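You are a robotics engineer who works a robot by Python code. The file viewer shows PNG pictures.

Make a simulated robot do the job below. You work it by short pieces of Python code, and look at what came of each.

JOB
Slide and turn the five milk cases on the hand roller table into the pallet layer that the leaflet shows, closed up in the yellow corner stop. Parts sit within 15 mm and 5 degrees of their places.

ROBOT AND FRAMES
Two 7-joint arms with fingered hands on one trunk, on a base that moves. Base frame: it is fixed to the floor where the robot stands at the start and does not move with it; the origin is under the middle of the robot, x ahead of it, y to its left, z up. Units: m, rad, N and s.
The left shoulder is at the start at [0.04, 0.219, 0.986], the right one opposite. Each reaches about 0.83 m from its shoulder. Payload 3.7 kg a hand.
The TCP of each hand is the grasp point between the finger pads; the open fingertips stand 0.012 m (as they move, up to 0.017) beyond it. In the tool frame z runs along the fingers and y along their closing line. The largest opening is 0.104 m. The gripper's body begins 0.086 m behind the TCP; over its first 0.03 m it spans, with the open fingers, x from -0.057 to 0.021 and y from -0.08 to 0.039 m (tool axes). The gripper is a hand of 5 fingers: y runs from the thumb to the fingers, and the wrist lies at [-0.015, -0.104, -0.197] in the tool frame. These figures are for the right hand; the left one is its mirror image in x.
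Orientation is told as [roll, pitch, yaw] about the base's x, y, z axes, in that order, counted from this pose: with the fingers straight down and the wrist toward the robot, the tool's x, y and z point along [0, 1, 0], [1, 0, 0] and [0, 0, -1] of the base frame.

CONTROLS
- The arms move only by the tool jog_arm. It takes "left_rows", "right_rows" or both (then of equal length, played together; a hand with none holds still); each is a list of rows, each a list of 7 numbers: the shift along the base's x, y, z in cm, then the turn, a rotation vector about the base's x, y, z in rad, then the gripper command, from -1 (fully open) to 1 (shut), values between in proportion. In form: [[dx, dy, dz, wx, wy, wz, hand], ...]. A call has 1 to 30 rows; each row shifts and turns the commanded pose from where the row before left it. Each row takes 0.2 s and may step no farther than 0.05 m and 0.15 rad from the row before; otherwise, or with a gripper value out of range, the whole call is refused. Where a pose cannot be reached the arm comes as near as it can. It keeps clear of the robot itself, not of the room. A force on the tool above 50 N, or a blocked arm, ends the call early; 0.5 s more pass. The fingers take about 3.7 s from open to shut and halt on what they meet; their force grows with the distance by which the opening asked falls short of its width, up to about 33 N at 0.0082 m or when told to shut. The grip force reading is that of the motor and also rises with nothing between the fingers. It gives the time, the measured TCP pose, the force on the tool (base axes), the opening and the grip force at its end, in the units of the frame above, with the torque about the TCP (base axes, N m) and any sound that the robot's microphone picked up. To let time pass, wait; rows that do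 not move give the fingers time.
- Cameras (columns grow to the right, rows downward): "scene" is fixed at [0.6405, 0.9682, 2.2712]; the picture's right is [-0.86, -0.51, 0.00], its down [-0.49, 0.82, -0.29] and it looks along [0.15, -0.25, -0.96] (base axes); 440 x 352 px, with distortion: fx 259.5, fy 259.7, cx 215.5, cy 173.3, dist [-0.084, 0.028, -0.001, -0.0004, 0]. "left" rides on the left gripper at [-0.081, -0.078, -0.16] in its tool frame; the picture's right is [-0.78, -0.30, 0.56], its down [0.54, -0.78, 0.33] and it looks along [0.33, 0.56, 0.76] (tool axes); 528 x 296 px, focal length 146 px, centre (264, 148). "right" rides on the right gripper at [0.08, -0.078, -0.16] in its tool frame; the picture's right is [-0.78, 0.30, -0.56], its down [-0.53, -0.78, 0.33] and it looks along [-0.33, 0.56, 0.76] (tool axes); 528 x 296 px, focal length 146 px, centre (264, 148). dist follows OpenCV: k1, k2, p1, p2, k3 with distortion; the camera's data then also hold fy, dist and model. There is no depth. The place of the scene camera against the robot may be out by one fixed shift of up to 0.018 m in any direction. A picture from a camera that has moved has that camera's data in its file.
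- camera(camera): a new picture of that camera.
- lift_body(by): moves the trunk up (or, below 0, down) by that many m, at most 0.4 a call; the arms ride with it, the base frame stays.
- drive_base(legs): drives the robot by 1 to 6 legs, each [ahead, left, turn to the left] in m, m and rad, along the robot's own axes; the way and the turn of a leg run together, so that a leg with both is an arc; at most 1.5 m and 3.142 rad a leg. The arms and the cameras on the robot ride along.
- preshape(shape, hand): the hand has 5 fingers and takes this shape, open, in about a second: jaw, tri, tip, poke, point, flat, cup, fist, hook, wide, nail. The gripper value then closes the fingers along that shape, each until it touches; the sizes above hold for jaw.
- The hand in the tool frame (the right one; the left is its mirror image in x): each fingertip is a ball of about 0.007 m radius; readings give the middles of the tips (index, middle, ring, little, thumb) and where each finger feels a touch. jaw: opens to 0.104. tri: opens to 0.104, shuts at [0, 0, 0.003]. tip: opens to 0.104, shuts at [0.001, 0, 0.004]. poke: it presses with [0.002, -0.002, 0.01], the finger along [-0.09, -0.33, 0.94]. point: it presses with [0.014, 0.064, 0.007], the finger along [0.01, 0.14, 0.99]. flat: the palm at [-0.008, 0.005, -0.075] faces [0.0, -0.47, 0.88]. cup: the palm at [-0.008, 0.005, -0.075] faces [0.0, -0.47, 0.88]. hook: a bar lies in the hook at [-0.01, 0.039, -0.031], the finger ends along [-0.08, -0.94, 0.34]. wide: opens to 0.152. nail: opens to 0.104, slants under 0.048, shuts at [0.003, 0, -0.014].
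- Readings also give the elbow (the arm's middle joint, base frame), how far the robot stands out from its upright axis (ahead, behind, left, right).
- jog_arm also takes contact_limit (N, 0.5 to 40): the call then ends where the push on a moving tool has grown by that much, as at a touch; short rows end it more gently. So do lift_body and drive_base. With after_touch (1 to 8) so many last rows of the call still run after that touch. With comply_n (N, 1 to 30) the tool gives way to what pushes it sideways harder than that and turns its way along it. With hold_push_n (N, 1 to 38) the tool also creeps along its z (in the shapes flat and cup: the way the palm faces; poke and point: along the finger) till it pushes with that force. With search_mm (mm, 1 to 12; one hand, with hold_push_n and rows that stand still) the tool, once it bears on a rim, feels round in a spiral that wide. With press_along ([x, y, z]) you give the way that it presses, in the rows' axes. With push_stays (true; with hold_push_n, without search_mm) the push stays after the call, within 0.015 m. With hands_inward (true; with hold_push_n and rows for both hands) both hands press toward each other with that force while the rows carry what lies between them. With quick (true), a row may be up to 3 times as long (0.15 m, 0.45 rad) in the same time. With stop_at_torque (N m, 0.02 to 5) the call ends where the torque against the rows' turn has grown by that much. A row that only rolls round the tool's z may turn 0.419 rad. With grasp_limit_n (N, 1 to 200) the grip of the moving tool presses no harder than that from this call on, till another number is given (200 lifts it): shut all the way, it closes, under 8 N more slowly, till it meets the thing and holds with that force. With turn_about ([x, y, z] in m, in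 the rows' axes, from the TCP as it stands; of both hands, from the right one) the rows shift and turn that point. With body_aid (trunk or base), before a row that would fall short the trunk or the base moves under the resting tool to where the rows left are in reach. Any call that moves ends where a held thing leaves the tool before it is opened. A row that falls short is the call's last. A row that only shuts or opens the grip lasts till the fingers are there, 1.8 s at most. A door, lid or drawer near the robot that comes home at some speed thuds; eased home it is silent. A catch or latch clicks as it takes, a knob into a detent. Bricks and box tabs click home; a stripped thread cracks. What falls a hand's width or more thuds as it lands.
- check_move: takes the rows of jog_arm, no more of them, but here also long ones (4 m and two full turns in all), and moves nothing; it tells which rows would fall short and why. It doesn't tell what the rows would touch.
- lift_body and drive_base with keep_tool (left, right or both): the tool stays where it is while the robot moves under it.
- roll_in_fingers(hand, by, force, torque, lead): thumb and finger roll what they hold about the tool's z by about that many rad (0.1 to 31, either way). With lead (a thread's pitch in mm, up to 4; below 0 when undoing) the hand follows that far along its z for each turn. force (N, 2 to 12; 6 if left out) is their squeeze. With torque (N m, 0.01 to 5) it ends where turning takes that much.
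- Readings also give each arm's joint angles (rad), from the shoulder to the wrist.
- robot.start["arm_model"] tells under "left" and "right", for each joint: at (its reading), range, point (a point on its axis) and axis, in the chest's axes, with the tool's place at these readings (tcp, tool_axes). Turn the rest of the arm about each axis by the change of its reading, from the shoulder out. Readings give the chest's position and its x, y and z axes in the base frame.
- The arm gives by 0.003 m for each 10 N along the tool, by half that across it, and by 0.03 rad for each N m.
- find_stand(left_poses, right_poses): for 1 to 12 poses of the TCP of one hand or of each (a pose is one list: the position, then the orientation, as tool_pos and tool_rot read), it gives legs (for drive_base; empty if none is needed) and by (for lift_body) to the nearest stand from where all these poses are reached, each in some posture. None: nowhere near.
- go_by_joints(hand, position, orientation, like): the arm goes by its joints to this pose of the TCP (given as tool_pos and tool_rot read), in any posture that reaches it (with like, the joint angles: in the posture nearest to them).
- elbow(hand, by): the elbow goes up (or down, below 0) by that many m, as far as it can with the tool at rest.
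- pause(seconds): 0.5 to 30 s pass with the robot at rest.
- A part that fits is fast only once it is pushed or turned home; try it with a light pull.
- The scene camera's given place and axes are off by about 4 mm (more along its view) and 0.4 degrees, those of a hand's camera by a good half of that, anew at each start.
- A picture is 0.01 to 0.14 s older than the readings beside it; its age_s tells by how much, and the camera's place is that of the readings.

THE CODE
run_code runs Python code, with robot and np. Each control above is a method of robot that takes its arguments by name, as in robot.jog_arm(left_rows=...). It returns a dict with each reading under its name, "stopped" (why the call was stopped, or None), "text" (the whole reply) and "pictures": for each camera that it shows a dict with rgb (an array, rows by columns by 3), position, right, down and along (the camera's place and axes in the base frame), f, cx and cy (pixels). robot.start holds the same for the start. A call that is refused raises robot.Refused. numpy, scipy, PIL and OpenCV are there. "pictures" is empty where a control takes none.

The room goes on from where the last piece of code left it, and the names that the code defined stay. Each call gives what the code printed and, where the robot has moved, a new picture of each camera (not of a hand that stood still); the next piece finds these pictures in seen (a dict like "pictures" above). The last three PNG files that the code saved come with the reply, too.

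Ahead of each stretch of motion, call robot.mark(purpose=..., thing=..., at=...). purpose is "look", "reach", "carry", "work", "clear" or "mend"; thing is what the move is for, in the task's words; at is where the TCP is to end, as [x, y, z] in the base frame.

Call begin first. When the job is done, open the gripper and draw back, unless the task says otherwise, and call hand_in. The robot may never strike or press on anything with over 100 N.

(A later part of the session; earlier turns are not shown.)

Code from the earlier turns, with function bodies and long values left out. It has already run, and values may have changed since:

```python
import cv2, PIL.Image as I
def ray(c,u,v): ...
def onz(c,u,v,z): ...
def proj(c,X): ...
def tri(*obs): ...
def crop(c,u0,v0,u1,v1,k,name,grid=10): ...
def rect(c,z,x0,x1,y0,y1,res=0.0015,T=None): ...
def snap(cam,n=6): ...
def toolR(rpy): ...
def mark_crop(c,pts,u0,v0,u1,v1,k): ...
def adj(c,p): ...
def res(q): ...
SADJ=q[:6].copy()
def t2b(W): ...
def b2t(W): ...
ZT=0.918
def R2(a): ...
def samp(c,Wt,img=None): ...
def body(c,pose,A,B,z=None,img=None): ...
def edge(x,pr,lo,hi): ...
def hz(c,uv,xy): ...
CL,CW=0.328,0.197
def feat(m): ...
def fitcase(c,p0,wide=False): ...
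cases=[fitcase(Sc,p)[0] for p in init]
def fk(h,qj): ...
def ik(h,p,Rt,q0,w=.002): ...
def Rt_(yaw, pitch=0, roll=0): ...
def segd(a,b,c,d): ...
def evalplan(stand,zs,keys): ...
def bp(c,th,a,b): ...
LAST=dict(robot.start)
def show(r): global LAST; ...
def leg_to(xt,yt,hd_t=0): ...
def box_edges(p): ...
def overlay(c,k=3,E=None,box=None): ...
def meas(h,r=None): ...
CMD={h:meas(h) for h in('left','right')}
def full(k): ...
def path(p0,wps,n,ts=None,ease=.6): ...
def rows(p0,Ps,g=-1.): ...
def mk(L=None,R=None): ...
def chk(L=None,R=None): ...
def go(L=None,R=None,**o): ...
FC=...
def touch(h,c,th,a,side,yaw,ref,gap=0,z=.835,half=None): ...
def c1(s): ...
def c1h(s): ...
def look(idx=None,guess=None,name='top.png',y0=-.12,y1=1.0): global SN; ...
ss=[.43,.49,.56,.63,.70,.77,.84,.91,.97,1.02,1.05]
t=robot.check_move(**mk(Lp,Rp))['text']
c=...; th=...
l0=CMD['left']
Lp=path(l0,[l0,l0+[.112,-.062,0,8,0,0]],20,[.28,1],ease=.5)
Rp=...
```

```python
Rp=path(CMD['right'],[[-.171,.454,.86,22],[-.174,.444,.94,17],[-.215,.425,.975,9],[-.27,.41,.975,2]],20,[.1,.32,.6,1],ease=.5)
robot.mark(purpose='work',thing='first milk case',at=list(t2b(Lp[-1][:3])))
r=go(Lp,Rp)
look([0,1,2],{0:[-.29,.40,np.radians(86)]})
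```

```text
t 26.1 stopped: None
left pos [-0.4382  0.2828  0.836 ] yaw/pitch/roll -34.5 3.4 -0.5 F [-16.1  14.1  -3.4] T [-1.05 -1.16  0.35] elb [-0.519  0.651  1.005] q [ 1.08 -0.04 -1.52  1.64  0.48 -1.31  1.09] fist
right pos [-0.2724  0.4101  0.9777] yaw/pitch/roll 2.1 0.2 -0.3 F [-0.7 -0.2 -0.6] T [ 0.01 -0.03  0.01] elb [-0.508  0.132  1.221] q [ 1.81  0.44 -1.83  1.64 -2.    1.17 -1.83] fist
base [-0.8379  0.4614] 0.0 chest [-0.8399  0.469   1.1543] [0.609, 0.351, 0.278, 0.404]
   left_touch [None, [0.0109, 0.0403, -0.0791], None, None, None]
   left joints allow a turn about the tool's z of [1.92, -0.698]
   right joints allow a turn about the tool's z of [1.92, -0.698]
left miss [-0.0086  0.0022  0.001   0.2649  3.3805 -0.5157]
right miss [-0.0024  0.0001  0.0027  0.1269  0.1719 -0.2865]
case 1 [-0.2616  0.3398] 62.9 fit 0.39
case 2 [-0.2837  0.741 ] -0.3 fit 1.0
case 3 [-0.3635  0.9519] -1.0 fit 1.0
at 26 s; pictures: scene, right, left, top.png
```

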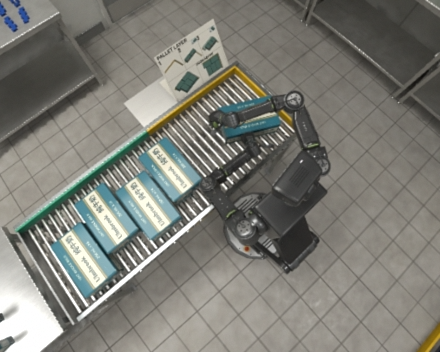

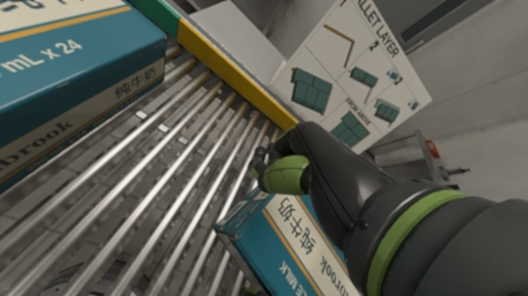

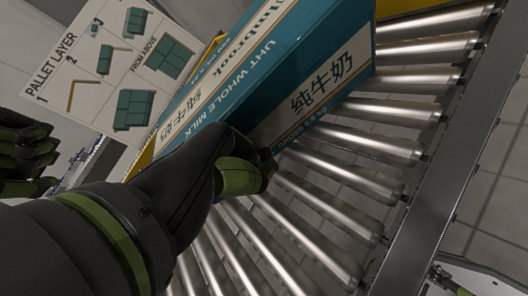

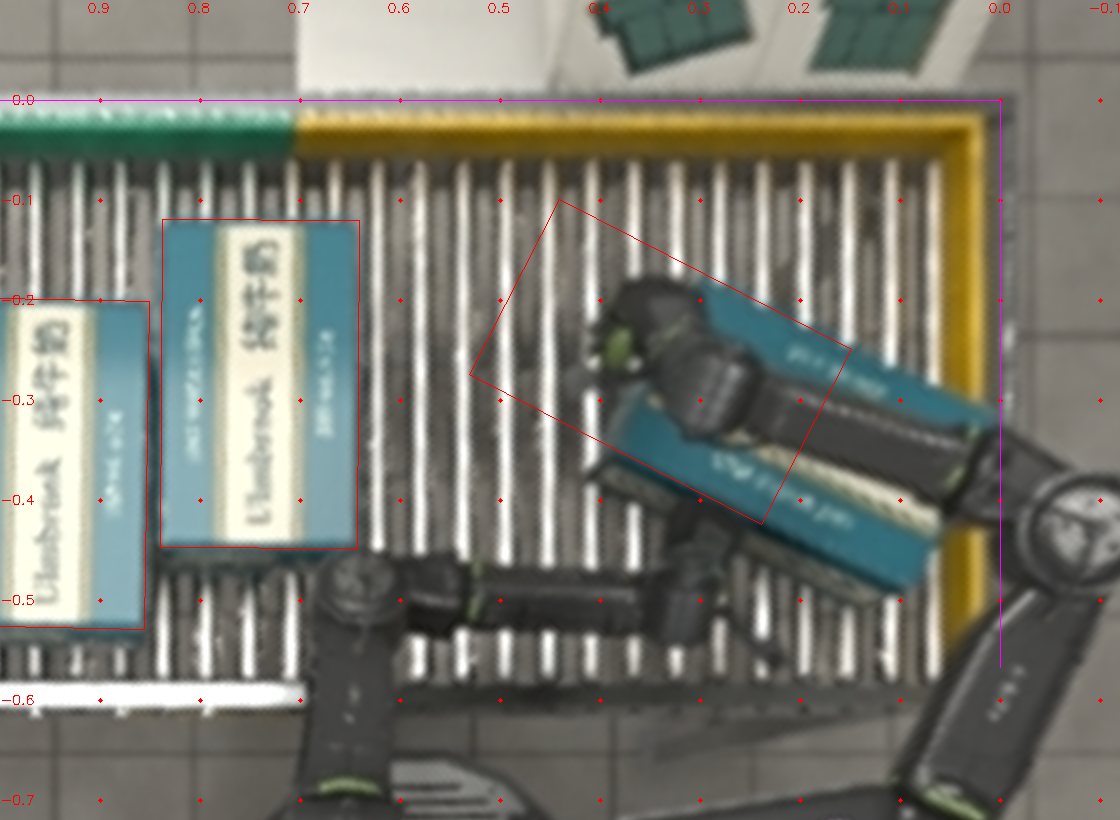

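```python
look([0],{0:[-.33,.19,np.radians(64)]})
R3=snap('right',3);L3=snap('left',3)
I.fromarray(overlay(R3)).save('a.png');I.fromarray(overlay(L3)).save('b.png')
print(r['text'])
```

```text
case 1 [-0.3309  0.1918] 64.8 fit 0.57
time_s: 26.1
left_tool_pos: [0.7828, 0.3429, 0.836]
left_tool_rot: [-0.009, -0.059, -0.93]
left_force: [-10.7, 18.5, -3.4]
left_ft_torque: [-1.37, -0.76, 0.35]
left_finger_gap: 0.0
left_gripper_force: 0.0
left_shape: fist
left_fingertips: [[-0.0067, -0.0042, -0.0582], [0.0091, -0.0069, -0.0583], [0.0253, -0.0087, -0.0629], [0.0363, -0.0101, -0.0668], [-0.0185, 0.0182, -0.0186]]
left_touch: [-, [0.0109, 0.0403, -0.0791], -, -, -]
left_joint angles: [1.084, -0.045, -1.52, 1.639, 0.475, -1.309, 1.094]
left_elbow: [0.8251, 0.7178, 1.0047]
right_tool_pos: [0.9808, 0.4099, 0.9777]
right_tool_rot: [-0.005, -0.003, -0.291]
right_force: [-0.7, 0.0, -0.6]
right_ft_torque: [0.0, -0.03, 0.01]
right_finger_gap: 0.096
right_gripper_force: 0.0
right_shape: fist
right_fingertips: [[0.0061, -0.0048, -0.0584], [-0.0094, -0.0074, -0.057], [-0.025, -0.0104, -0.0631], [-0.0376, -0.0085, -0.0672], [0.0196, 0.0184, -0.0199]]
right_joint angles: [1.812, 0.438, -1.834, 1.642, -1.995, 1.171, -1.833]
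right_elbow: [0.6686, 0.2227, 1.2212]
left joints allow a turn about the tool's z of: [1.92, -0.698]
right joints allow a turn about the tool's z of: [1.92, -0.698]
trunk travel left (down, up): [-0.391, 0.08]
robot x, y, heading: [0.462, 0.6407, -0.328]
stands out: [0.609, 0.351, 0.278, 0.404]
chest position: [0.4626, 0.6486, 1.1543]
chest axes: [[0.9485, -0.3169, 0.0009], [0.3169, 0.9485, -0.0021], [-0.0002, 0.0023, 1.0]]
at 26 s; pictures: top.png, a.png, b.png
```

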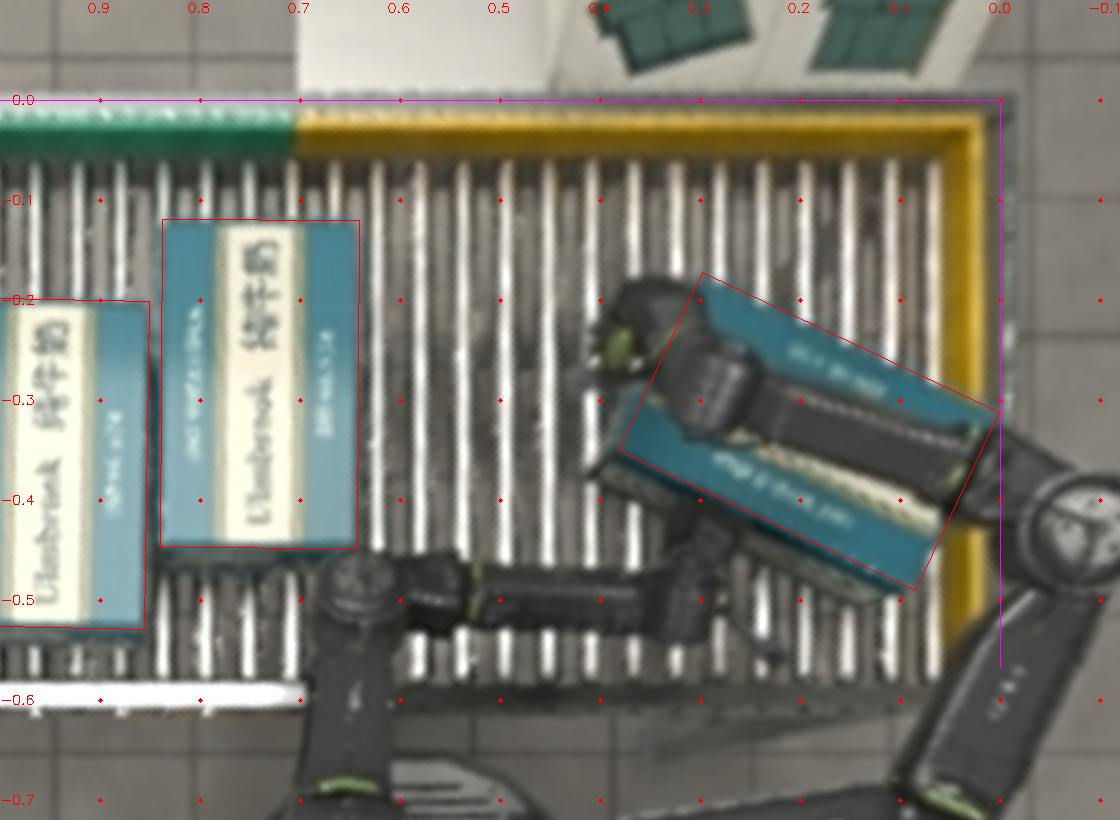

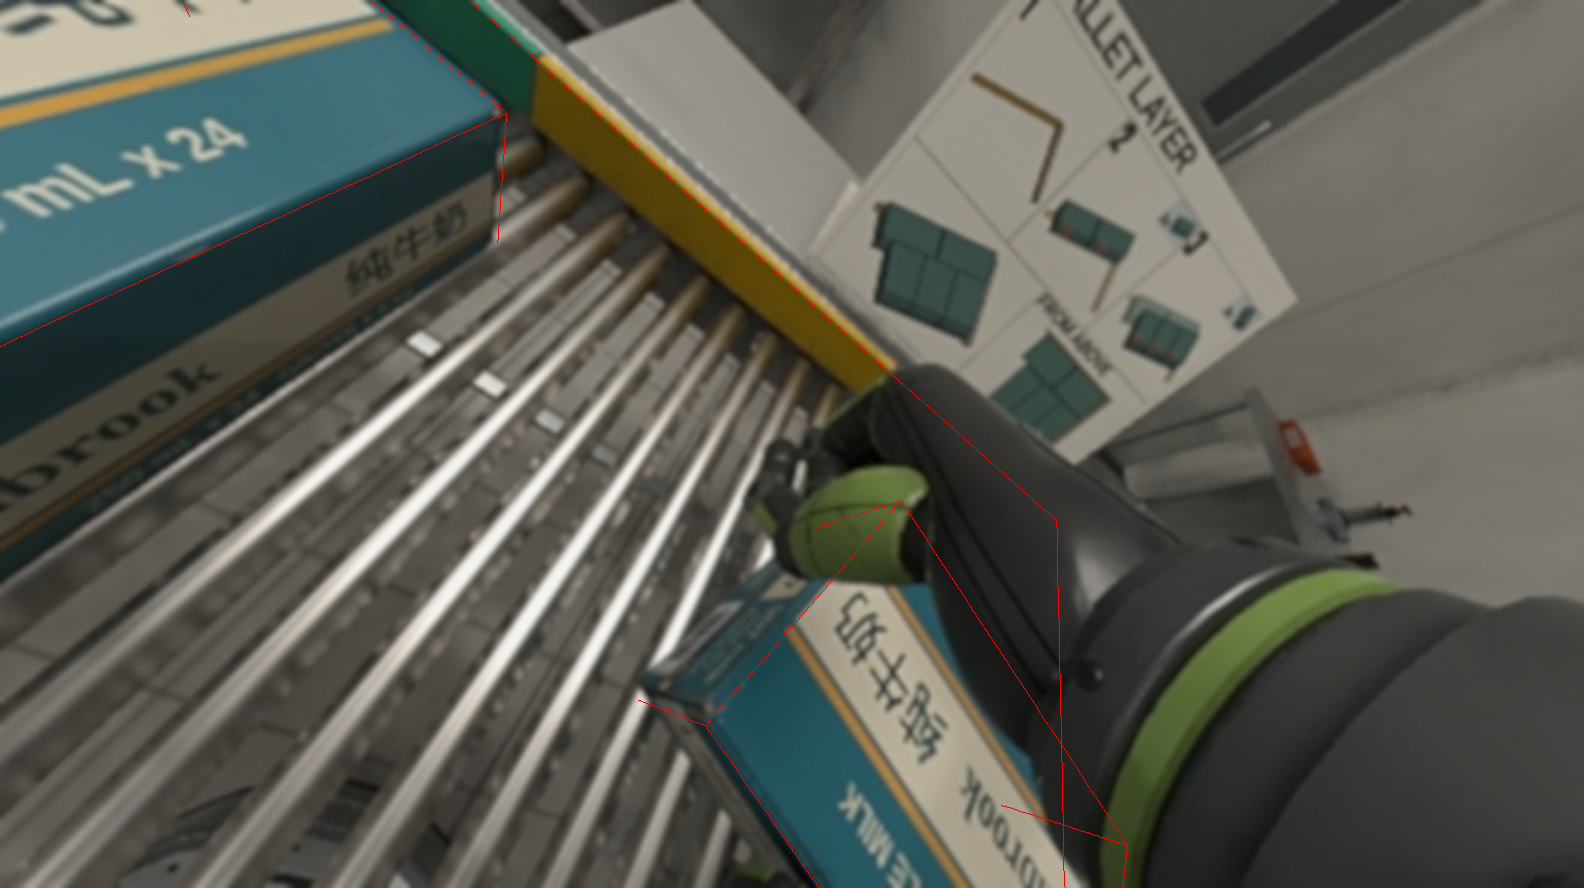

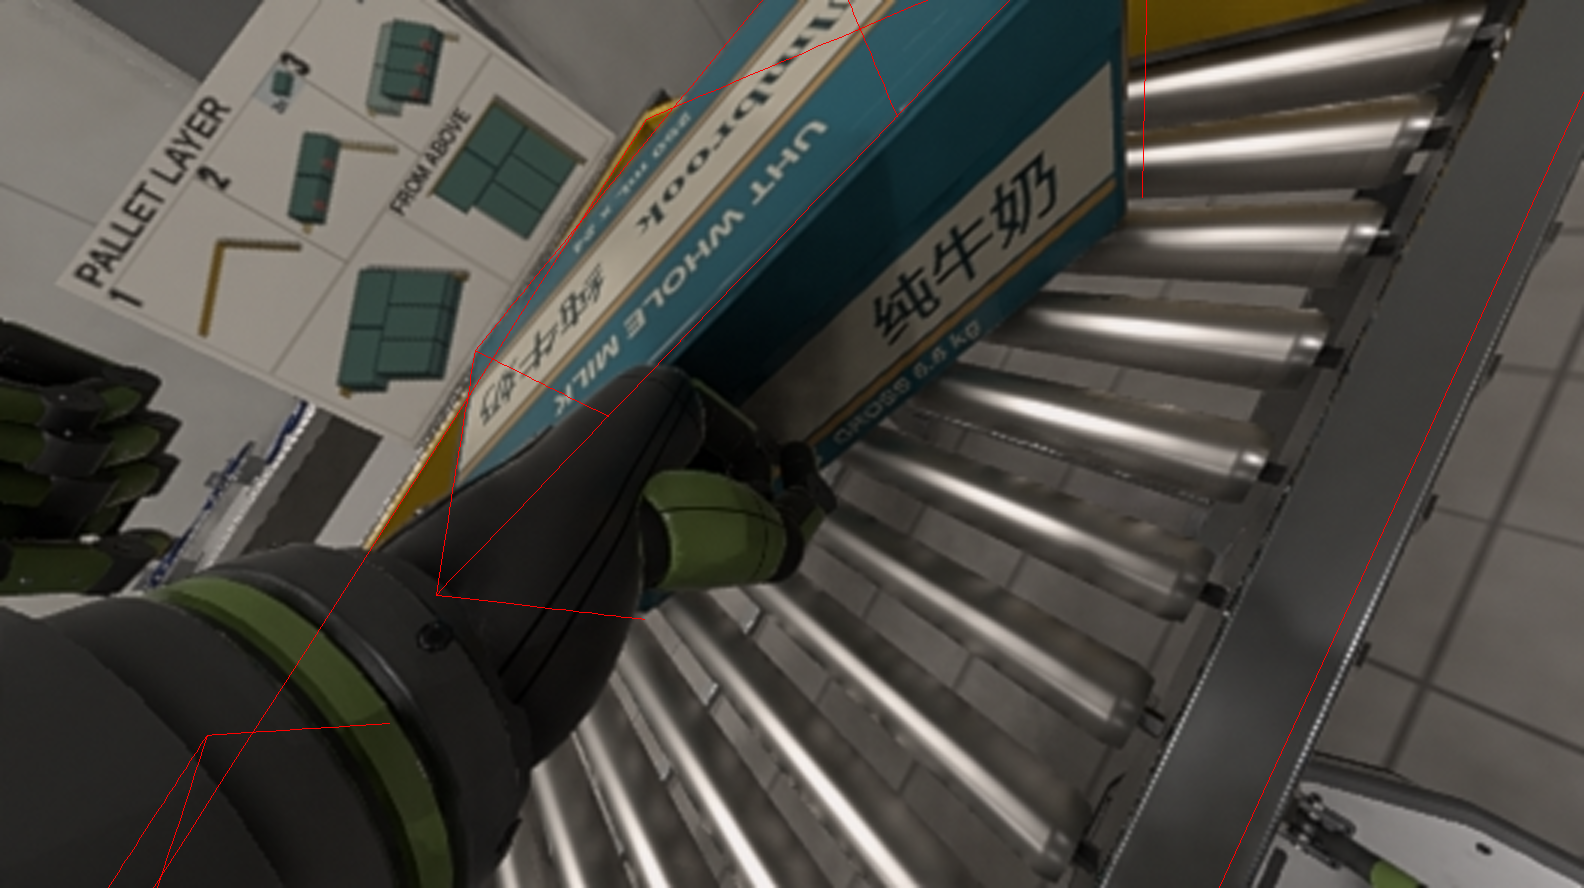

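```python
FC[2]=[.006,-.021,.0195]; FC[5]=[-.028,.025,.011]; FC[3]=[.006,.027,.011]; FC[6]=[-.044,.018,.011]
p=cases[0]
Rst=touch('right',p[:2],np.degrees(p[2]),-.105,1,0,5,gap=.012,z=.835); print(Rst)
Lp=path(CMD['left'],[[-.46,.33,.84,-36],[-.45,.50,.93,-28],[-.40,.60,.98,-12],[-.33,.67,.985,5]],22,[.18,.5,.75,1],ease=.5)
Rp=path(CMD['right'],[[-.33,.29,.98,2],[-.47,.19,.965,0],Rst+[-.006,0,.06,0,0,0],Rst],22,[.32,.62,.82,1],ease=.5)
chk(Lp,Rp)
def sim(h,Pp):
    qj=np.array(LAST[h+'_joint angles']); ch=b2t(LAST['chest position'])
    for i,k in enumerate(Pp):
        k=full(k); qj,e=ik(h,k[:3]-ch,Rt_(*k[3:]),qj)
        if i%3==0 or i==len(Pp)-1: print(h,i,k[:4].round(3),'err %.3f'%e,qj.round(2),'elb',(fk(h,qj)[2][3]+ch).round(2))
sim('right',Rp);sim('left',Lp)
```

```text
[-0.511   0.1767  0.835   0.      0.      0.    ]
left_rows 22 max step 4.53 0.079
right_rows 22 max step 4.58 0.012
right hand would fall short: row 14, 15, 16 (row 14: joint 4 at its end (1 is at the shoulder); short by 0.021 m and 0.0 rad; another posture of the arm reaches the last pose; with body_aid the robot looks for a place from which the rows are in reach)
left fingertips at the last pose, as now bent (base frame): [[1.003, 0.669, 1.043], [1.004, 0.684, 1.043], [1.006, 0.7, 1.048], [1.008, 0.712, 1.052], [1.022, 0.651, 1.004]]
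right fingertips at the last pose, as now bent (base frame): [[0.676, 0.272, 0.894], [0.669, 0.259, 0.893], [0.661, 0.245, 0.899], [0.658, 0.233, 0.903], [0.702, 0.278, 0.856]]
right 0 [-0.271  0.401  0.976  2.   ] err 0.000 [ 1.8   0.46 -1.82  1.64 -2.    1.17 -1.85] elb [-0.51  0.13  1.21]
right 3 [-0.282  0.367  0.979  2.   ] err 0.000 [ 1.78  0.57 -1.78  1.73 -2.03  1.19 -1.89] elb [-0.53  0.09  1.21]
right 6 [-0.311  0.317  0.98   2.   ] err 0.000 [ 1.77  0.76 -1.75  1.9  -2.05  1.21 -1.92] elb [-0.56  0.04  1.2 ]
right 9 [-0.378  0.246  0.978  1.371] err 0.000 [ 1.75  1.08 -1.7   2.18 -2.08  1.26 -1.97] elb [-0.63 -0.02  1.18]
right 12 [-0.474  0.189  0.963  0.   ] err 0.000 [ 1.62  1.47 -1.59  2.5  -2.12  1.26 -2.03] elb [-0.75 -0.07  1.16]
right 15 [-0.517  0.177  0.9    0.   ] err 0.018 [ 1.29  1.6  -1.56  2.5  -2.3   1.05 -2.05] elb [-0.79 -0.07  1.15]
right 18 [-0.516  0.177  0.86   0.   ] err 0.007 [ 1.02  1.56 -1.51  2.5  -2.59  1.   -1.89] elb [-0.78 -0.07  1.14]
right 21 [-0.511  0.177  0.835  0.   ] err 0.000 [ 0.85  1.52 -1.43  2.48 -2.73  1.01 -1.81] elb [-0.77 -0.07  1.13]
left 0 [ -0.435   0.285   0.835 -35.129] err 0.000 [ 1.11 -0.05 -1.51  1.6   0.56 -1.32  1.06] elb [-0.52  0.65  1.02]
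left 3 [ -0.454   0.307   0.837 -35.884] err 0.000 [ 1.13  0.02 -1.55  1.73  0.56 -1.34  1.11] elb [-0.51  0.67  1.02]
left 6 [ -0.46    0.358   0.849 -35.518] err 0.000 [ 1.17  0.18 -1.56  1.92  0.59 -1.36  1.15] elb [-0.51  0.72  1.03]
left 9 [ -0.454   0.465   0.91  -30.47 ] err 0.000 [ 1.32  0.51 -1.5   2.21  0.77 -1.4   1.19] elb [-0.52  0.82  1.09]
left 12 [ -0.428   0.557   0.963 -20.284] err 0.000 [ 1.49  0.79 -1.46  2.29  0.97 -1.38  1.18] elb [-0.56  0.9   1.14]
left 15 [-0.386  0.618  0.982 -8.278] err 0.000 [ 1.57  0.9  -1.48  2.19  1.03 -1.38  1.19] elb [-0.59  0.92  1.16]
left 18 [-0.354  0.652  0.984 -0.29 ] err 0.000 [ 1.6   0.92 -1.51  2.08  1.03 -1.38  1.2 ] elb [-0.59  0.93  1.16]
left 21 [-0.33   0.67   0.985  5.   ] err 0.000 [ 1.61  0.91 -1.53  1.99  1.02 -1.38  1.21] elb [-0.59  0.92  1.16]
at 26 s; pictures: scene
```

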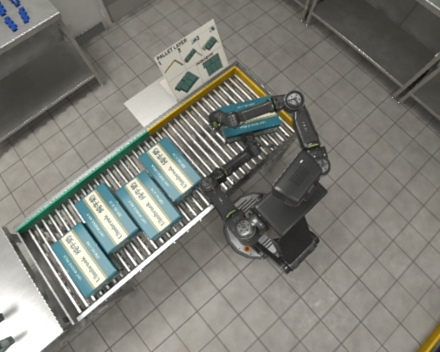

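```python
FZ=np.array([-.02,-.045,-.074,-.079,-.079,-.08,-.083,-.09])
def touch(h,c,th,a,side,yaw,ref,gap=0,z=.835,half=None,pitch=0):
    half=CW/2 if half is None else half
    F=np.c_[FC[:,:2],FZ]
    if h=='left': F[:,0]*=-1
    w=(F@Rt_(yaw,pitch).T)[:,:2]; bb=w@R2(np.radians(th))
    b=side*(half+gap+np.max(-side*bb[:,1]+FC[:,2]))
    return np.r_[bp(c,th,a-bb[ref,0],b),z,yaw,pitch,0]
Rst=touch('right',p[:2],np.degrees(p[2]),-.103,1,20,6,gap=.014,z=.835,pitch=-12); print(Rst)
Ren=touch('right',[-.0985,.166],90,-.095,1,-5,4,z=.832,pitch=0); print(Ren)
Rp=path(CMD['right'],[[-.33,.29,.98,8,-4],[-.47,.175,.955,17,-11],Rst+[-.006,0,.06,0,0,0],Rst],22,[.32,.62,.82,1],ease=.5)
push=path(Rst,[Ren],8,ease=0)
chk(list(Lp)+[Lp[-1]]*8,list(Rp)+list(push)); sim('right',list(Rp)+list(push))
def clearance(h,Pp,idx=range(5)):
    F=np.c_[FC[:,:2],FZ]; rad=FC[:,2]
    F=np.vstack([F,[[.006,.022,-.035],[-.011,.024,-.033],[-.028,.02,-.037],[-.044,.012,-.046],[-.015,-.053,-.129],[-.015,-.104,-.197],[.08,-.078,-.16]]]); rad=np.r_[rad,.01,.01,.01,.01,.03,.055,.03]
    if h=='left': F[:,0]*=-1
    out=[]
    for k in Pp:
        k=full(k); W=F@Rt_(*k[3:]).T+k[:3]; m=9
        for i in idx:
            c=cases[i]; b=(W[:,:2]-c[:2])@R2(c[2]); d=np.c_[abs(b)-[CL/2,CW/2],W[:,2]-ZT]
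            m=min(m,(np.linalg.norm(np.maximum(d,0),axis=1)+np.minimum(d.max(1),0)-rad).min())
        out.append(m)
    print(h,'clear mm',(np.array(out)*1000).round().astype(int))
clearance('right',Rp);clearance('left',Lp)
```

```text
[ -0.5344   0.1806   0.835   20.     -12.       0.    ]
[-0.2369  0.0846  0.832  -5.      0.      0.    ]
left_rows 30 max step 4.53 0.079
right_rows 30 max step 4.88 0.06
every row is in reach
left fingertips at the last pose, as now bent (base frame): [[1.003, 0.669, 1.043], [1.004, 0.684, 1.043], [1.006, 0.7, 1.048], [1.008, 0.712, 1.052], [1.022, 0.651, 1.004]]
right fingertips at the last pose, as now bent (base frame): [[0.906, 0.097, 0.891], [0.898, 0.084, 0.89], [0.889, 0.071, 0.896], [0.885, 0.059, 0.9], [0.932, 0.101, 0.853]]
right 0 [-0.271  0.401  0.976  2.31 ] err 0.000 [ 1.8   0.45 -1.82  1.64 -2.    1.17 -1.86] elb [-0.51  0.13  1.21]
right 3 [-0.282  0.369  0.979  3.669] err 0.000 [ 1.78  0.57 -1.78  1.71 -2.    1.18 -1.93] elb [-0.53  0.09  1.21]
right 6 [-0.311  0.318  0.98   6.34 ] err 0.000 [ 1.77  0.76 -1.74  1.85 -1.96  1.19 -2.06] elb [-0.56  0.04  1.2 ]
right 9 [-0.375  0.237  0.976 11.336] err 0.000 [ 1.74  1.08 -1.68  2.05 -1.86  1.2  -2.3 ] elb [-0.63 -0.02  1.18]
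right 12 [-0.476  0.175  0.953 17.278] err 0.000 [ 1.63  1.45 -1.58  2.3  -1.78  1.22 -2.56] elb [-0.74 -0.06  1.16]
right 15 [-0.54   0.18   0.9   19.976] err 0.000 [ 1.36  1.6  -1.55  2.49 -1.97  1.09 -2.52] elb [-0.79 -0.07  1.15]
right 18 [-0.539  0.181  0.861 20.   ] err 0.000 [ 1.15  1.57 -1.51  2.45 -2.13  0.99 -2.46] elb [-0.78 -0.07  1.15]
right 21 [-0.534  0.181  0.835 20.   ] err 0.000 [ 1.    1.52 -1.45  2.4  -2.23  0.94 -2.43] elb [-0.77 -0.07  1.14]
right 24 [-0.423  0.145  0.834 10.625] err 0.000 [ 1.05  1.36 -1.38  2.06 -2.14  0.92 -2.46] elb [-0.72 -0.06  1.11]
right 27 [-0.311  0.109  0.833  1.25 ] err 0.000 [ 1.17  1.15 -1.42  1.66 -2.12  0.86 -2.48] elb [-0.66 -0.03  1.1 ]
right 29 [-0.237  0.085  0.832 -5.   ] err 0.000 [ 1.26  0.98 -1.5   1.34 -2.08  0.79 -2.5 ] elb [-0.62 -0.    1.1 ]
right clear mm [91 89 88 84 78 74 73 73 71 67 60 52 47 42 38 36 31 30 25 19 16 14]
left clear mm [ -7   1  10  19  29  37  47  63  80 103 114  98  93  92  91  88  83  80  79  79  79  79]
at 26 s; pictures: scene
```

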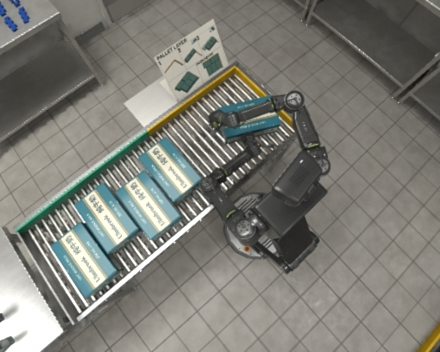

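```python
robot.mark(purpose='reach',thing='first milk case',at=list(t2b(Rst[:3])))
r=go(Lp,Rp)
look([0,1,2])
```

```text
t 31.9 stopped: None
left pos [-0.3296  0.6687  0.9857] yaw/pitch/roll 5.1 -0.0 0.2 F [0.2 0.6 1.1] T [-0.02  0.02 -0.01] elb [-0.585  0.91   1.103] q [ 1.3   0.86 -1.13  2.    0.91 -1.57  1.08] fist
right pos [-0.5338  0.1798  0.8346] yaw/pitch/roll 19.9 -12.0 -0.1 F [ 0.4  0.7 -0.1] T [ 0.04 -0.01  0.  ] elb [-0.763 -0.071  1.145] q [ 1.61  1.53 -2.08  2.42 -2.24  0.92 -2.4 ] fist
base [-0.8378  0.4611] 0.0 chest [-0.838   0.4652  1.1535] [0.553, 0.35, 0.52, 0.603]
   left joints allow a turn about the tool's z of [3.665, -2.443]
   right joints allow a turn about the tool's z of [5.76, -0.349]
left miss [ 0.0004 -0.0013  0.0007  0.1063 -0.      0.1719]
right miss [ 0.0005 -0.0007 -0.0004 -0.1114 -0.0321 -0.0573]
case 1 [-0.3298  0.1916] 64.3 fit 0.88
case 2 [-0.2835  0.7411] -0.4 fit 0.76
case 3 [-0.3634  0.952 ] -1.0 fit 0.92
at 32 s; pictures: scene, right, left, top.png
```

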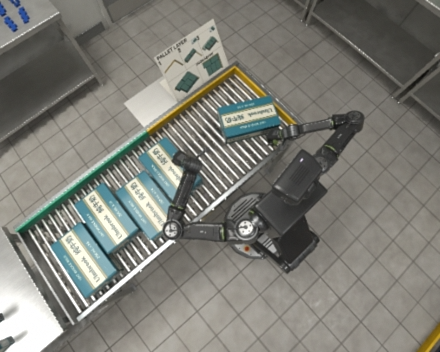

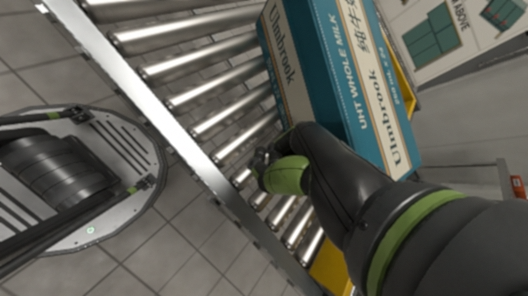

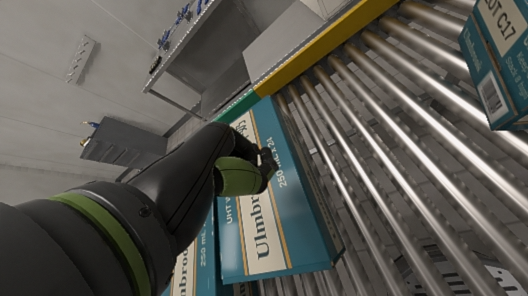

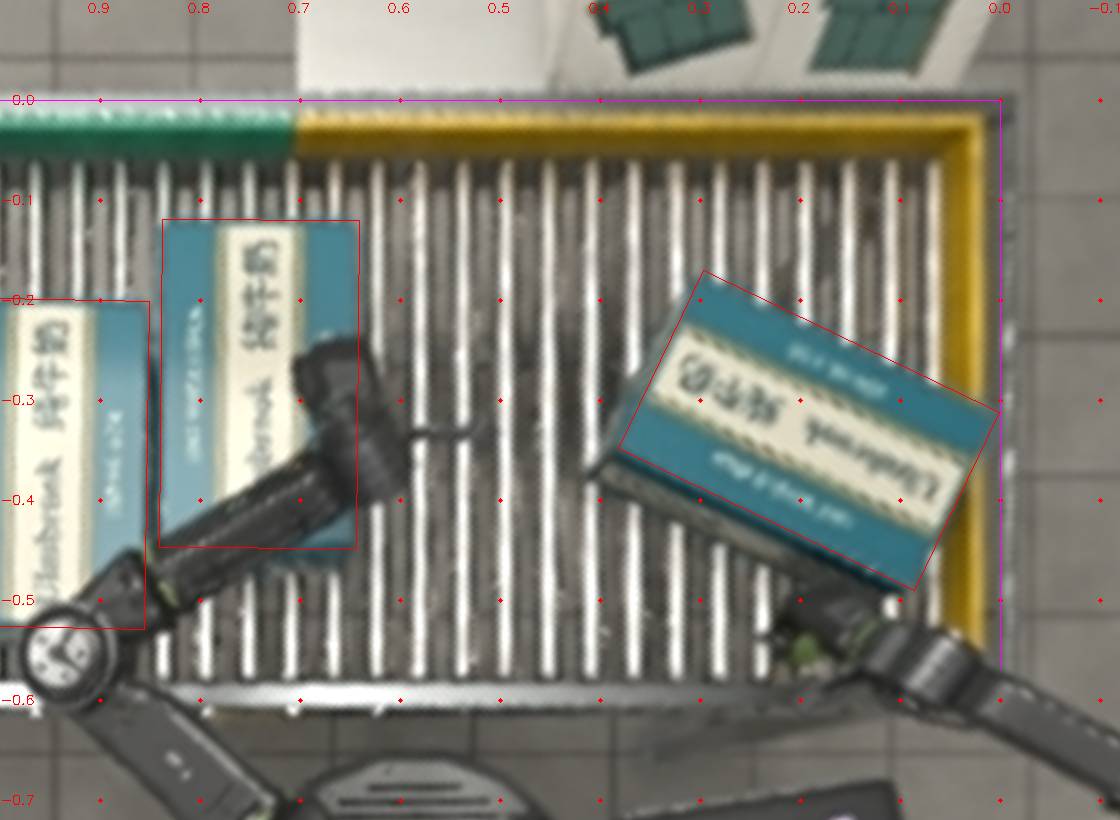

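```python
mid=Rst+(Ren-Rst)*.56; mid[2]=.83
Rp=path(CMD['right'],[mid],14,ease=.6)
robot.mark(purpose='work',thing='first milk case',at=list(t2b(Ren[:3])))
r=go(None,Rp)
look([0],{0:[-.22,.18,np.radians(78)]})
```

```text
t 35.2 stopped: None
left pos [-0.3334  0.6687  0.9873] yaw/pitch/roll 5.1 0.1 0.2 F [-1.  -0.4 -0.2] T [-0.03 -0.01 -0.01] elb [-0.587  0.915  1.103] q [ 1.29  0.86 -1.13  2.    0.91 -1.57  1.09] fist
right pos [-0.3757  0.123   0.8298] yaw/pitch/roll 6.1 -2.9 -0.1 F [-18.5  -1.2   0.2] T [ 0.12 -1.33 -0.19] elb [-0.686 -0.051  1.149] q [ 1.61  1.28 -2.04  1.92 -2.2   0.7  -2.27] fist
base [-0.8377  0.4611] 0.0 chest [-0.8392  0.4648  1.1558] [0.55, 0.35, 0.52, 0.59]
   right_touch [None, [-0.0098, 0.0408, -0.0802], None, None, None]
   right joints allow a turn about the tool's z of [5.76, -0.175]
right miss [-0.0079 -0.0038 -0.0002  0.0803  2.3579 -0.0573]
case 1 [-0.2369  0.1774] 95.2 fit 0.88
at 35 s; pictures: scene, right, top.png
```

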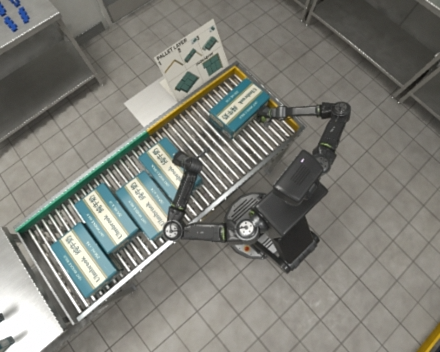

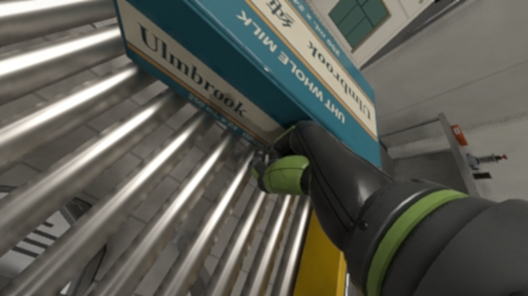

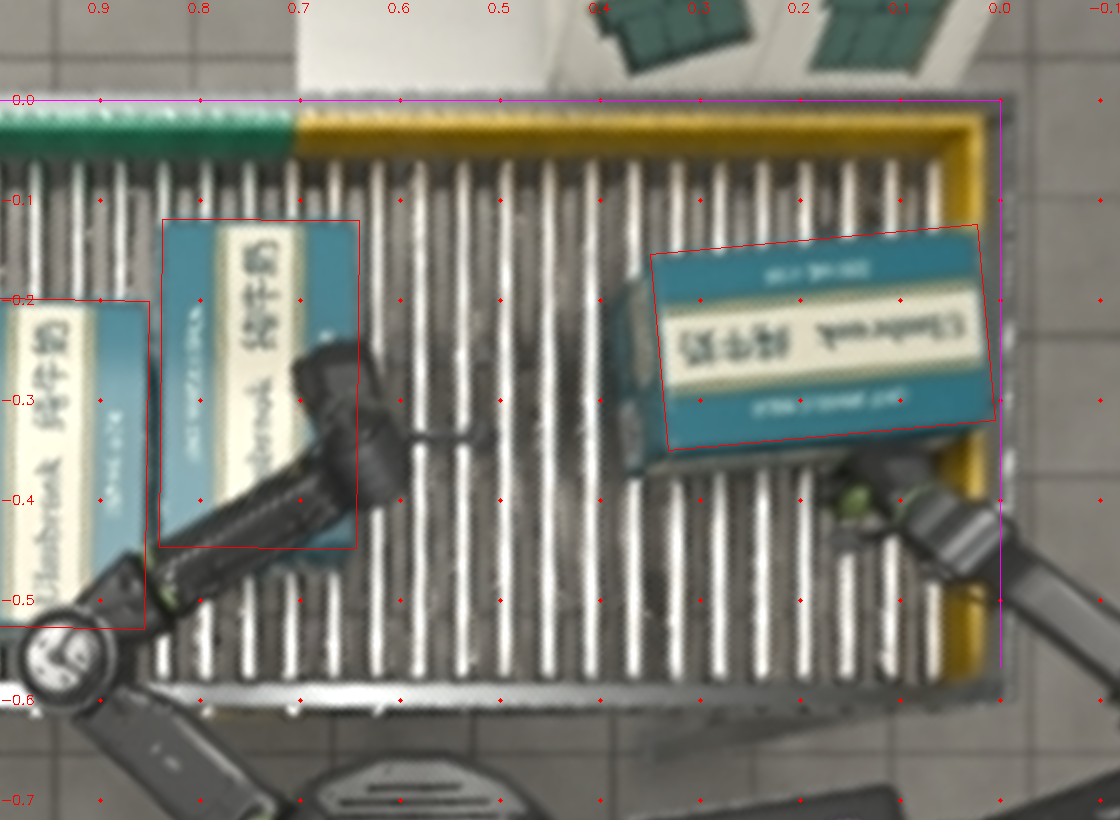

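```python
p=cases[0]
w1=touch('right',p[:2],95.2,-.03,1,4,4,gap=.005,z=.83,pitch=-3)
w2=touch('right',p[:2],95.2,.024,1,2,4,gap=.003,z=.83,pitch=-2)
Ren=touch('right',[-.0985,.164],90,0,1,-2,4,gap=-.016,z=.83,pitch=-2)
w3=w2+(Ren-w2)*.85
print(w1,w2,Ren)
Rp=path(CMD['right'],[w1,w2,w3,Ren],22,[.1,.25,.8,1],ease=.6)
t=robot.check_move(**mk(None,Rp))['text']; print(t[:200])
robot.mark(purpose='work',thing='first milk case',at=list(t2b(Ren[:3])))
if t.startswith('every row'):
    r=go(None,Rp)
    look([0],{0:[-.1,.165,np.radians(90)]})
```

```text
[-0.383   0.1458  0.83    4.     -3.      0.    ] [-0.3842  0.201   0.83    2.     -2.      0.    ] [-0.2243  0.1761  0.83   -2.     -2.      0.    ]
every row is in reach
right fingertips at the last pose, as now bent (base frame): [[0.949, 0.179, 0.889], [0.941, 0.165, 0.888], [0.933, 0.152, 0.894], [0.929, 0.14, 0.898], [0.974, 0.184, 0.85]]
t 40.4 stopped: None
left pos [-0.3344  0.6701  0.9868] yaw/pitch/roll 5.1 0.2 0.0 F [-0.1 -0.8 -0.7] T [-0.02  0.   -0.01] elb [-0.584  0.915  1.104] q [ 1.3   0.86 -1.13  2.    0.91 -1.57  1.09] fist
right pos [-0.2339  0.1803  0.8281] yaw/pitch/roll -1.4 1.2 -0.5 F [-27.8   6.5  -1.1] T [-0.46 -2.21 -0.06] elb [-0.569  0.025  1.142] q [ 1.55  0.83 -1.98  1.45 -2.16  0.7  -2.09] fist
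base [-0.8377  0.4611] 0.0 chest [-0.8417  0.4662  1.1539] [0.645, 0.352, 0.521, 0.514]
   right_touch [None, [-0.0102, 0.0412, -0.0787], None, None, None]
   right joints allow a turn about the tool's z of [1.745, -0.349]
right miss [-0.0096  0.0042 -0.0019  0.6319  3.2032 -0.4584]
case 1 [-0.0971  0.1656] 90.1 fit 0.88
at 40 s; pictures: scene, right, top.png
```

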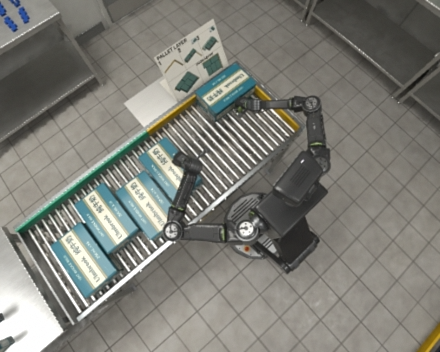

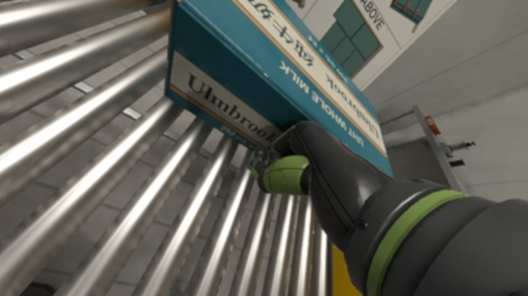

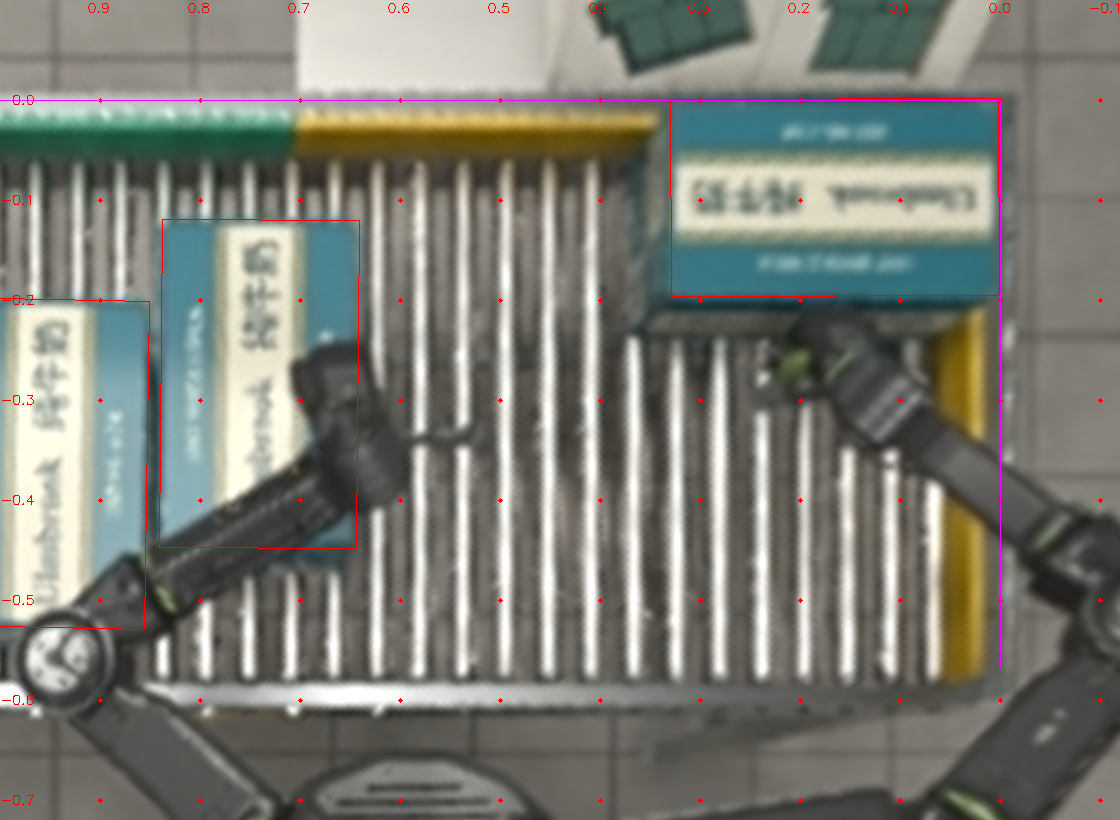

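```python
FC[3]=[.006,.029,.011]
def c2(s):
    th=-.4-79*s; t=abs(np.radians(th)); ym=CL/2*np.sin(min(t,1.03))+CW/2*np.cos(min(t,1.03))
    return np.array([-.2837-.048*np.sin(s*np.pi/2),0.829-ym-.095*np.sin(s*np.pi/2)]),th
def c2h(s):
    c,th=c2(s); return touch('left',c,th,.118-.018*s,1,18-52*s,2,z=.838-.003*s),touch('right',c,th,-.108-.027*s,-1,62-32*s,4,z=.832)
Lst=touch('left',cases[1][:2],-.4,.118,1,18,2,gap=.013,z=.838); Rst=c2h(0)[1]-[0,.005,0,0,0,0]
print(Lst,Rst,c2h(1))
LA=path(CMD['left'],[[-.18,.85,.975,15],Lst+[0,.004,.07,0,0,0],Lst],18,[.5,.77,1])
RA=path(CMD['right'],[[-.265,.19,.835,2,-1],[-.365,.40,.86,35],Rst],18,[.17,.57,1],ease=.5)
ss=np.linspace(0,1,12); Lq=list(LA)+[c2h(s)[0] for s in ss]; Rq=list(RA)+[c2h(s)[1] for s in ss]
chk(Lq,Rq); clearance('left',LA);clearance('left',Lq[18:],[0,2]);clearance('right',RA); sim('left',Lq); sim('right',Rq)
```

```text
[-0.1465  0.8835  0.838  18.      0.      0.    ] [-0.4163  0.5873  0.832  62.      0.      0.    ] (array([ -0.1766,   0.4593,   0.835 , -34.    ,   0.    ,   0.    ]), array([-0.4966,  0.6496,  0.832 , 30.    ,  0.    ,  0.    ]))
left_rows 30 max step 5.06 0.083
right_rows 30 max step 5.71 0.139
every row is in reach
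left fingertips at the last pose, as now bent (base frame): [[1.079, 0.425, 0.893], [1.089, 0.436, 0.892], [1.101, 0.447, 0.898], [1.11, 0.455, 0.902], [1.082, 0.399, 0.854]]
right fingertips at the last pose, as now bent (base frame): [[0.838, 0.713, 0.891], [0.839, 0.697, 0.89], [0.839, 0.682, 0.896], [0.842, 0.67, 0.9], [0.858, 0.731, 0.853]]
left clear mm [79 79 79 78 78 77 75 72 69 58 42 31 27 20 19 17 12  8]
left clear mm [  8  18  52  94 136 175 180 159 144 135 113  93]
right clear mm [ -8   0   9  20  34  51  71  92 110 132 159 130 101  77  57  41  28  17]
left 0 [-0.321  0.681  0.985  5.584] err 0.000 [ 1.34  0.89 -1.19  1.95  0.94 -1.51  1.07] elb [-0.59  0.92  1.11]
left 3 [-0.28   0.73   0.984  8.122] err 0.000 [ 1.43  0.93 -1.29  1.77  0.99 -1.37  0.97] elb [-0.6   0.93  1.13]
left 6 [-0.218  0.806  0.981 12.227] err 0.000 [ 1.45  0.89 -1.31  1.4   1.04 -1.23  0.75] elb [-0.59  0.92  1.14]
left 9 [-0.165  0.867  0.962 16.307] err 0.000 [ 1.45  0.76 -1.29  0.98  1.07 -1.11  0.53] elb [-0.56  0.89  1.13]
left 12 [-0.147  0.887  0.895 18.   ] err 0.000 [ 1.34  0.66 -1.24  0.73  1.05 -0.96  0.44] elb [-0.54  0.86  1.1 ]
left 15 [-0.147  0.886  0.854 18.   ] err 0.000 [ 1.27  0.62 -1.2   0.67  1.02 -0.89  0.43] elb [-0.54  0.85  1.08]
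left 18 [-0.147  0.859  0.838 18.   ] err 0.000 [ 1.22  0.6  -1.19  0.72  0.94 -0.89  0.52] elb [-0.54  0.85  1.07]
left 21 [-0.134  0.711  0.837  3.818] err 0.000 [ 1.22  0.43 -1.2   0.82  0.89 -0.92  0.52] elb [-0.52  0.8   1.06]
left 24 [ -0.139   0.586   0.836 -10.364] err 0.000 [ 1.23  0.24 -1.21  0.79  0.91 -0.91  0.4 ] elb [-0.5   0.74  1.06]
left 27 [ -0.158   0.499   0.836 -24.545] err 0.000 [ 1.23  0.12 -1.22  0.75  1.   -0.89  0.2 ] elb [-0.5   0.7   1.05]
left 29 [ -0.177   0.459   0.835 -34.   ] err 0.000 [ 1.22  0.08 -1.22  0.77  1.07 -0.89  0.06] elb [-0.5   0.69  1.05]
right 0 [-0.231  0.177  0.831 -1.721] err 0.000 [ 1.52  0.81 -1.9   1.39 -2.05  0.75 -2.23] elb [-0.57  0.03  1.14]
right 3 [-0.259  0.187  0.834  1.128] err 0.000 [ 1.45  0.89 -1.78  1.55 -2.16  0.81 -2.21] elb [-0.59  0.01  1.12]
right 6 [-0.31   0.258  0.847 13.552] err 0.000 [ 1.42  0.92 -1.72  1.8  -2.24  0.87 -2.22] elb [-0.59  0.01  1.12]
right 9 [-0.367  0.406  0.86  35.91 ] err 0.000 [ 1.43  0.67 -1.73  1.93 -2.24  0.91 -2.28] elb [-0.54  0.06  1.12]
right 12 [-0.399  0.505  0.852 50.493] err 0.000 [ 1.46  0.42 -1.79  1.84 -2.2   0.84 -2.35] elb [-0.51  0.13  1.12]
right 15 [-0.412  0.564  0.839 58.751] err 0.000 [ 1.48  0.24 -1.85  1.72 -2.13  0.75 -2.42] elb [-0.49  0.19  1.12]
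right 18 [-0.416  0.592  0.832 62.   ] err 0.000 [ 1.49  0.15 -1.88  1.64 -2.09  0.7  -2.46] elb [-0.49  0.22  1.12]
right 21 [-0.48   0.558  0.832 53.273] err 0.000 [ 1.4   0.26 -1.83  1.97 -2.42  0.97 -2.08] elb [-0.5   0.18  1.1 ]
right 24 [-0.513  0.565  0.832 44.545] err 0.000 [ 1.35  0.19 -1.83  2.06 -2.54  1.2  -1.82] elb [-0.49  0.2   1.08]
right 27 [-0.515  0.61   0.832 35.818] err 0.000 [ 1.38 -0.01 -1.85  1.93 -2.51  1.3  -1.62] elb [-0.49  0.27  1.09]
right 29 [-0.497  0.65   0.832 30.   ] err 0.000 [ 1.4  -0.15 -1.85  1.74 -2.45  1.31 -1.57] elb [-0.5   0.31  1.09]
at 40 s; pictures: scene
```

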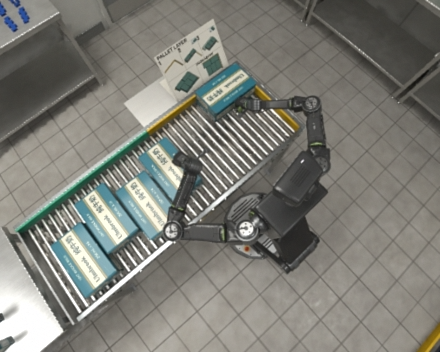

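```python
def c2h(s):
    c,th=c2(s); return touch('left',c,th,.10+.027*(1-s)**2,1,18-52*s,2,z=.840-.005*s),touch('right',c,th,-.108-.027*s,-1,62-32*s,4,z=.832)
Lst=touch('left',cases[1][:2],-.4,.128,1,18,2,gap=.012,z=.841)
LA=path(CMD['left'],[[-.175,.85,.975,15],Lst+[0,.004,.07,0,0,0],Lst],21,[.46,.73,1])
RA=path(CMD['right'],[[-.265,.19,.835,2,-1],[-.365,.40,.86,35],Rst],21,[.15,.57,1],ease=.45)
Lq=list(LA)+[c2h(s)[0] for s in np.linspace(0,1,9)]; Rq=list(RA)+[c2h(s)[1] for s in np.linspace(0,1,9)]
t=robot.check_move(**mk(Lq,Rq))['text']; print(t[:300]); clearance('left',LA)
robot.mark(purpose='reach',thing='second milk case',at=list(t2b(Lst[:3])))
if t.startswith('every row'):
    r=go(LA,RA); look([0,1,2],y1=1.2)
```

```text
every row is in reach
left fingertips at the last pose, as now bent (base frame): [[1.079, 0.425, 0.893], [1.09, 0.436, 0.892], [1.101, 0.447, 0.898], [1.11, 0.455, 0.902], [1.082, 0.399, 0.854]]
right fingertips at the last pose, as now bent (base frame): [[0.838, 0.713, 0.891], [0.84, 0.697, 0.89]
left clear mm [79 79 79 79 78 77 76 74 72 69 60 45 35 29 24 19 18 17 15 13 12]
t 45.8 stopped: None
left pos [-0.1364  0.8816  0.842 ] yaw/pitch/roll 18.0 0.3 0.3 F [-0.1  0.2  0.7] T [-0.02  0.02 -0.01] elb [-0.535  0.84   1.074] q [ 1.24  0.56 -1.11  0.61  0.94 -0.88  0.4 ] fist
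right pos [-0.4159  0.5852  0.8324] yaw/pitch/roll 62.1 -0.2 -0.2 F [ 0.8 -0.2 -0.6] T [ 0.01  0.01 -0.03] elb [-0.483  0.213  1.142] q [ 1.55  0.17 -1.94  1.69 -2.1   0.66 -2.4 ] fist
base [-0.8378  0.4611] 0.0 chest [-0.8363  0.4674  1.1543] [0.746, 0.348, 0.478, 0.315]
   left joints allow a turn about the tool's z of [0.349, -0.524]
   right joints allow a turn about the tool's z of [2.269, -0.175]
left miss [ 0.0001 -0.0008  0.001  -0.0021  0.3438  0.3438]
right miss [ 0.0004 -0.0021  0.0004  0.0583 -0.2292 -0.1719]
case 1 [-0.0971  0.1656] 90.1 fit 0.87
case 2 [-0.2836  0.7409] -0.3 fit 0.92
case 3 [-0.3635  0.9519] -1.0 fit 0.82
at 46 s; pictures: scene, right, left, top.png
```

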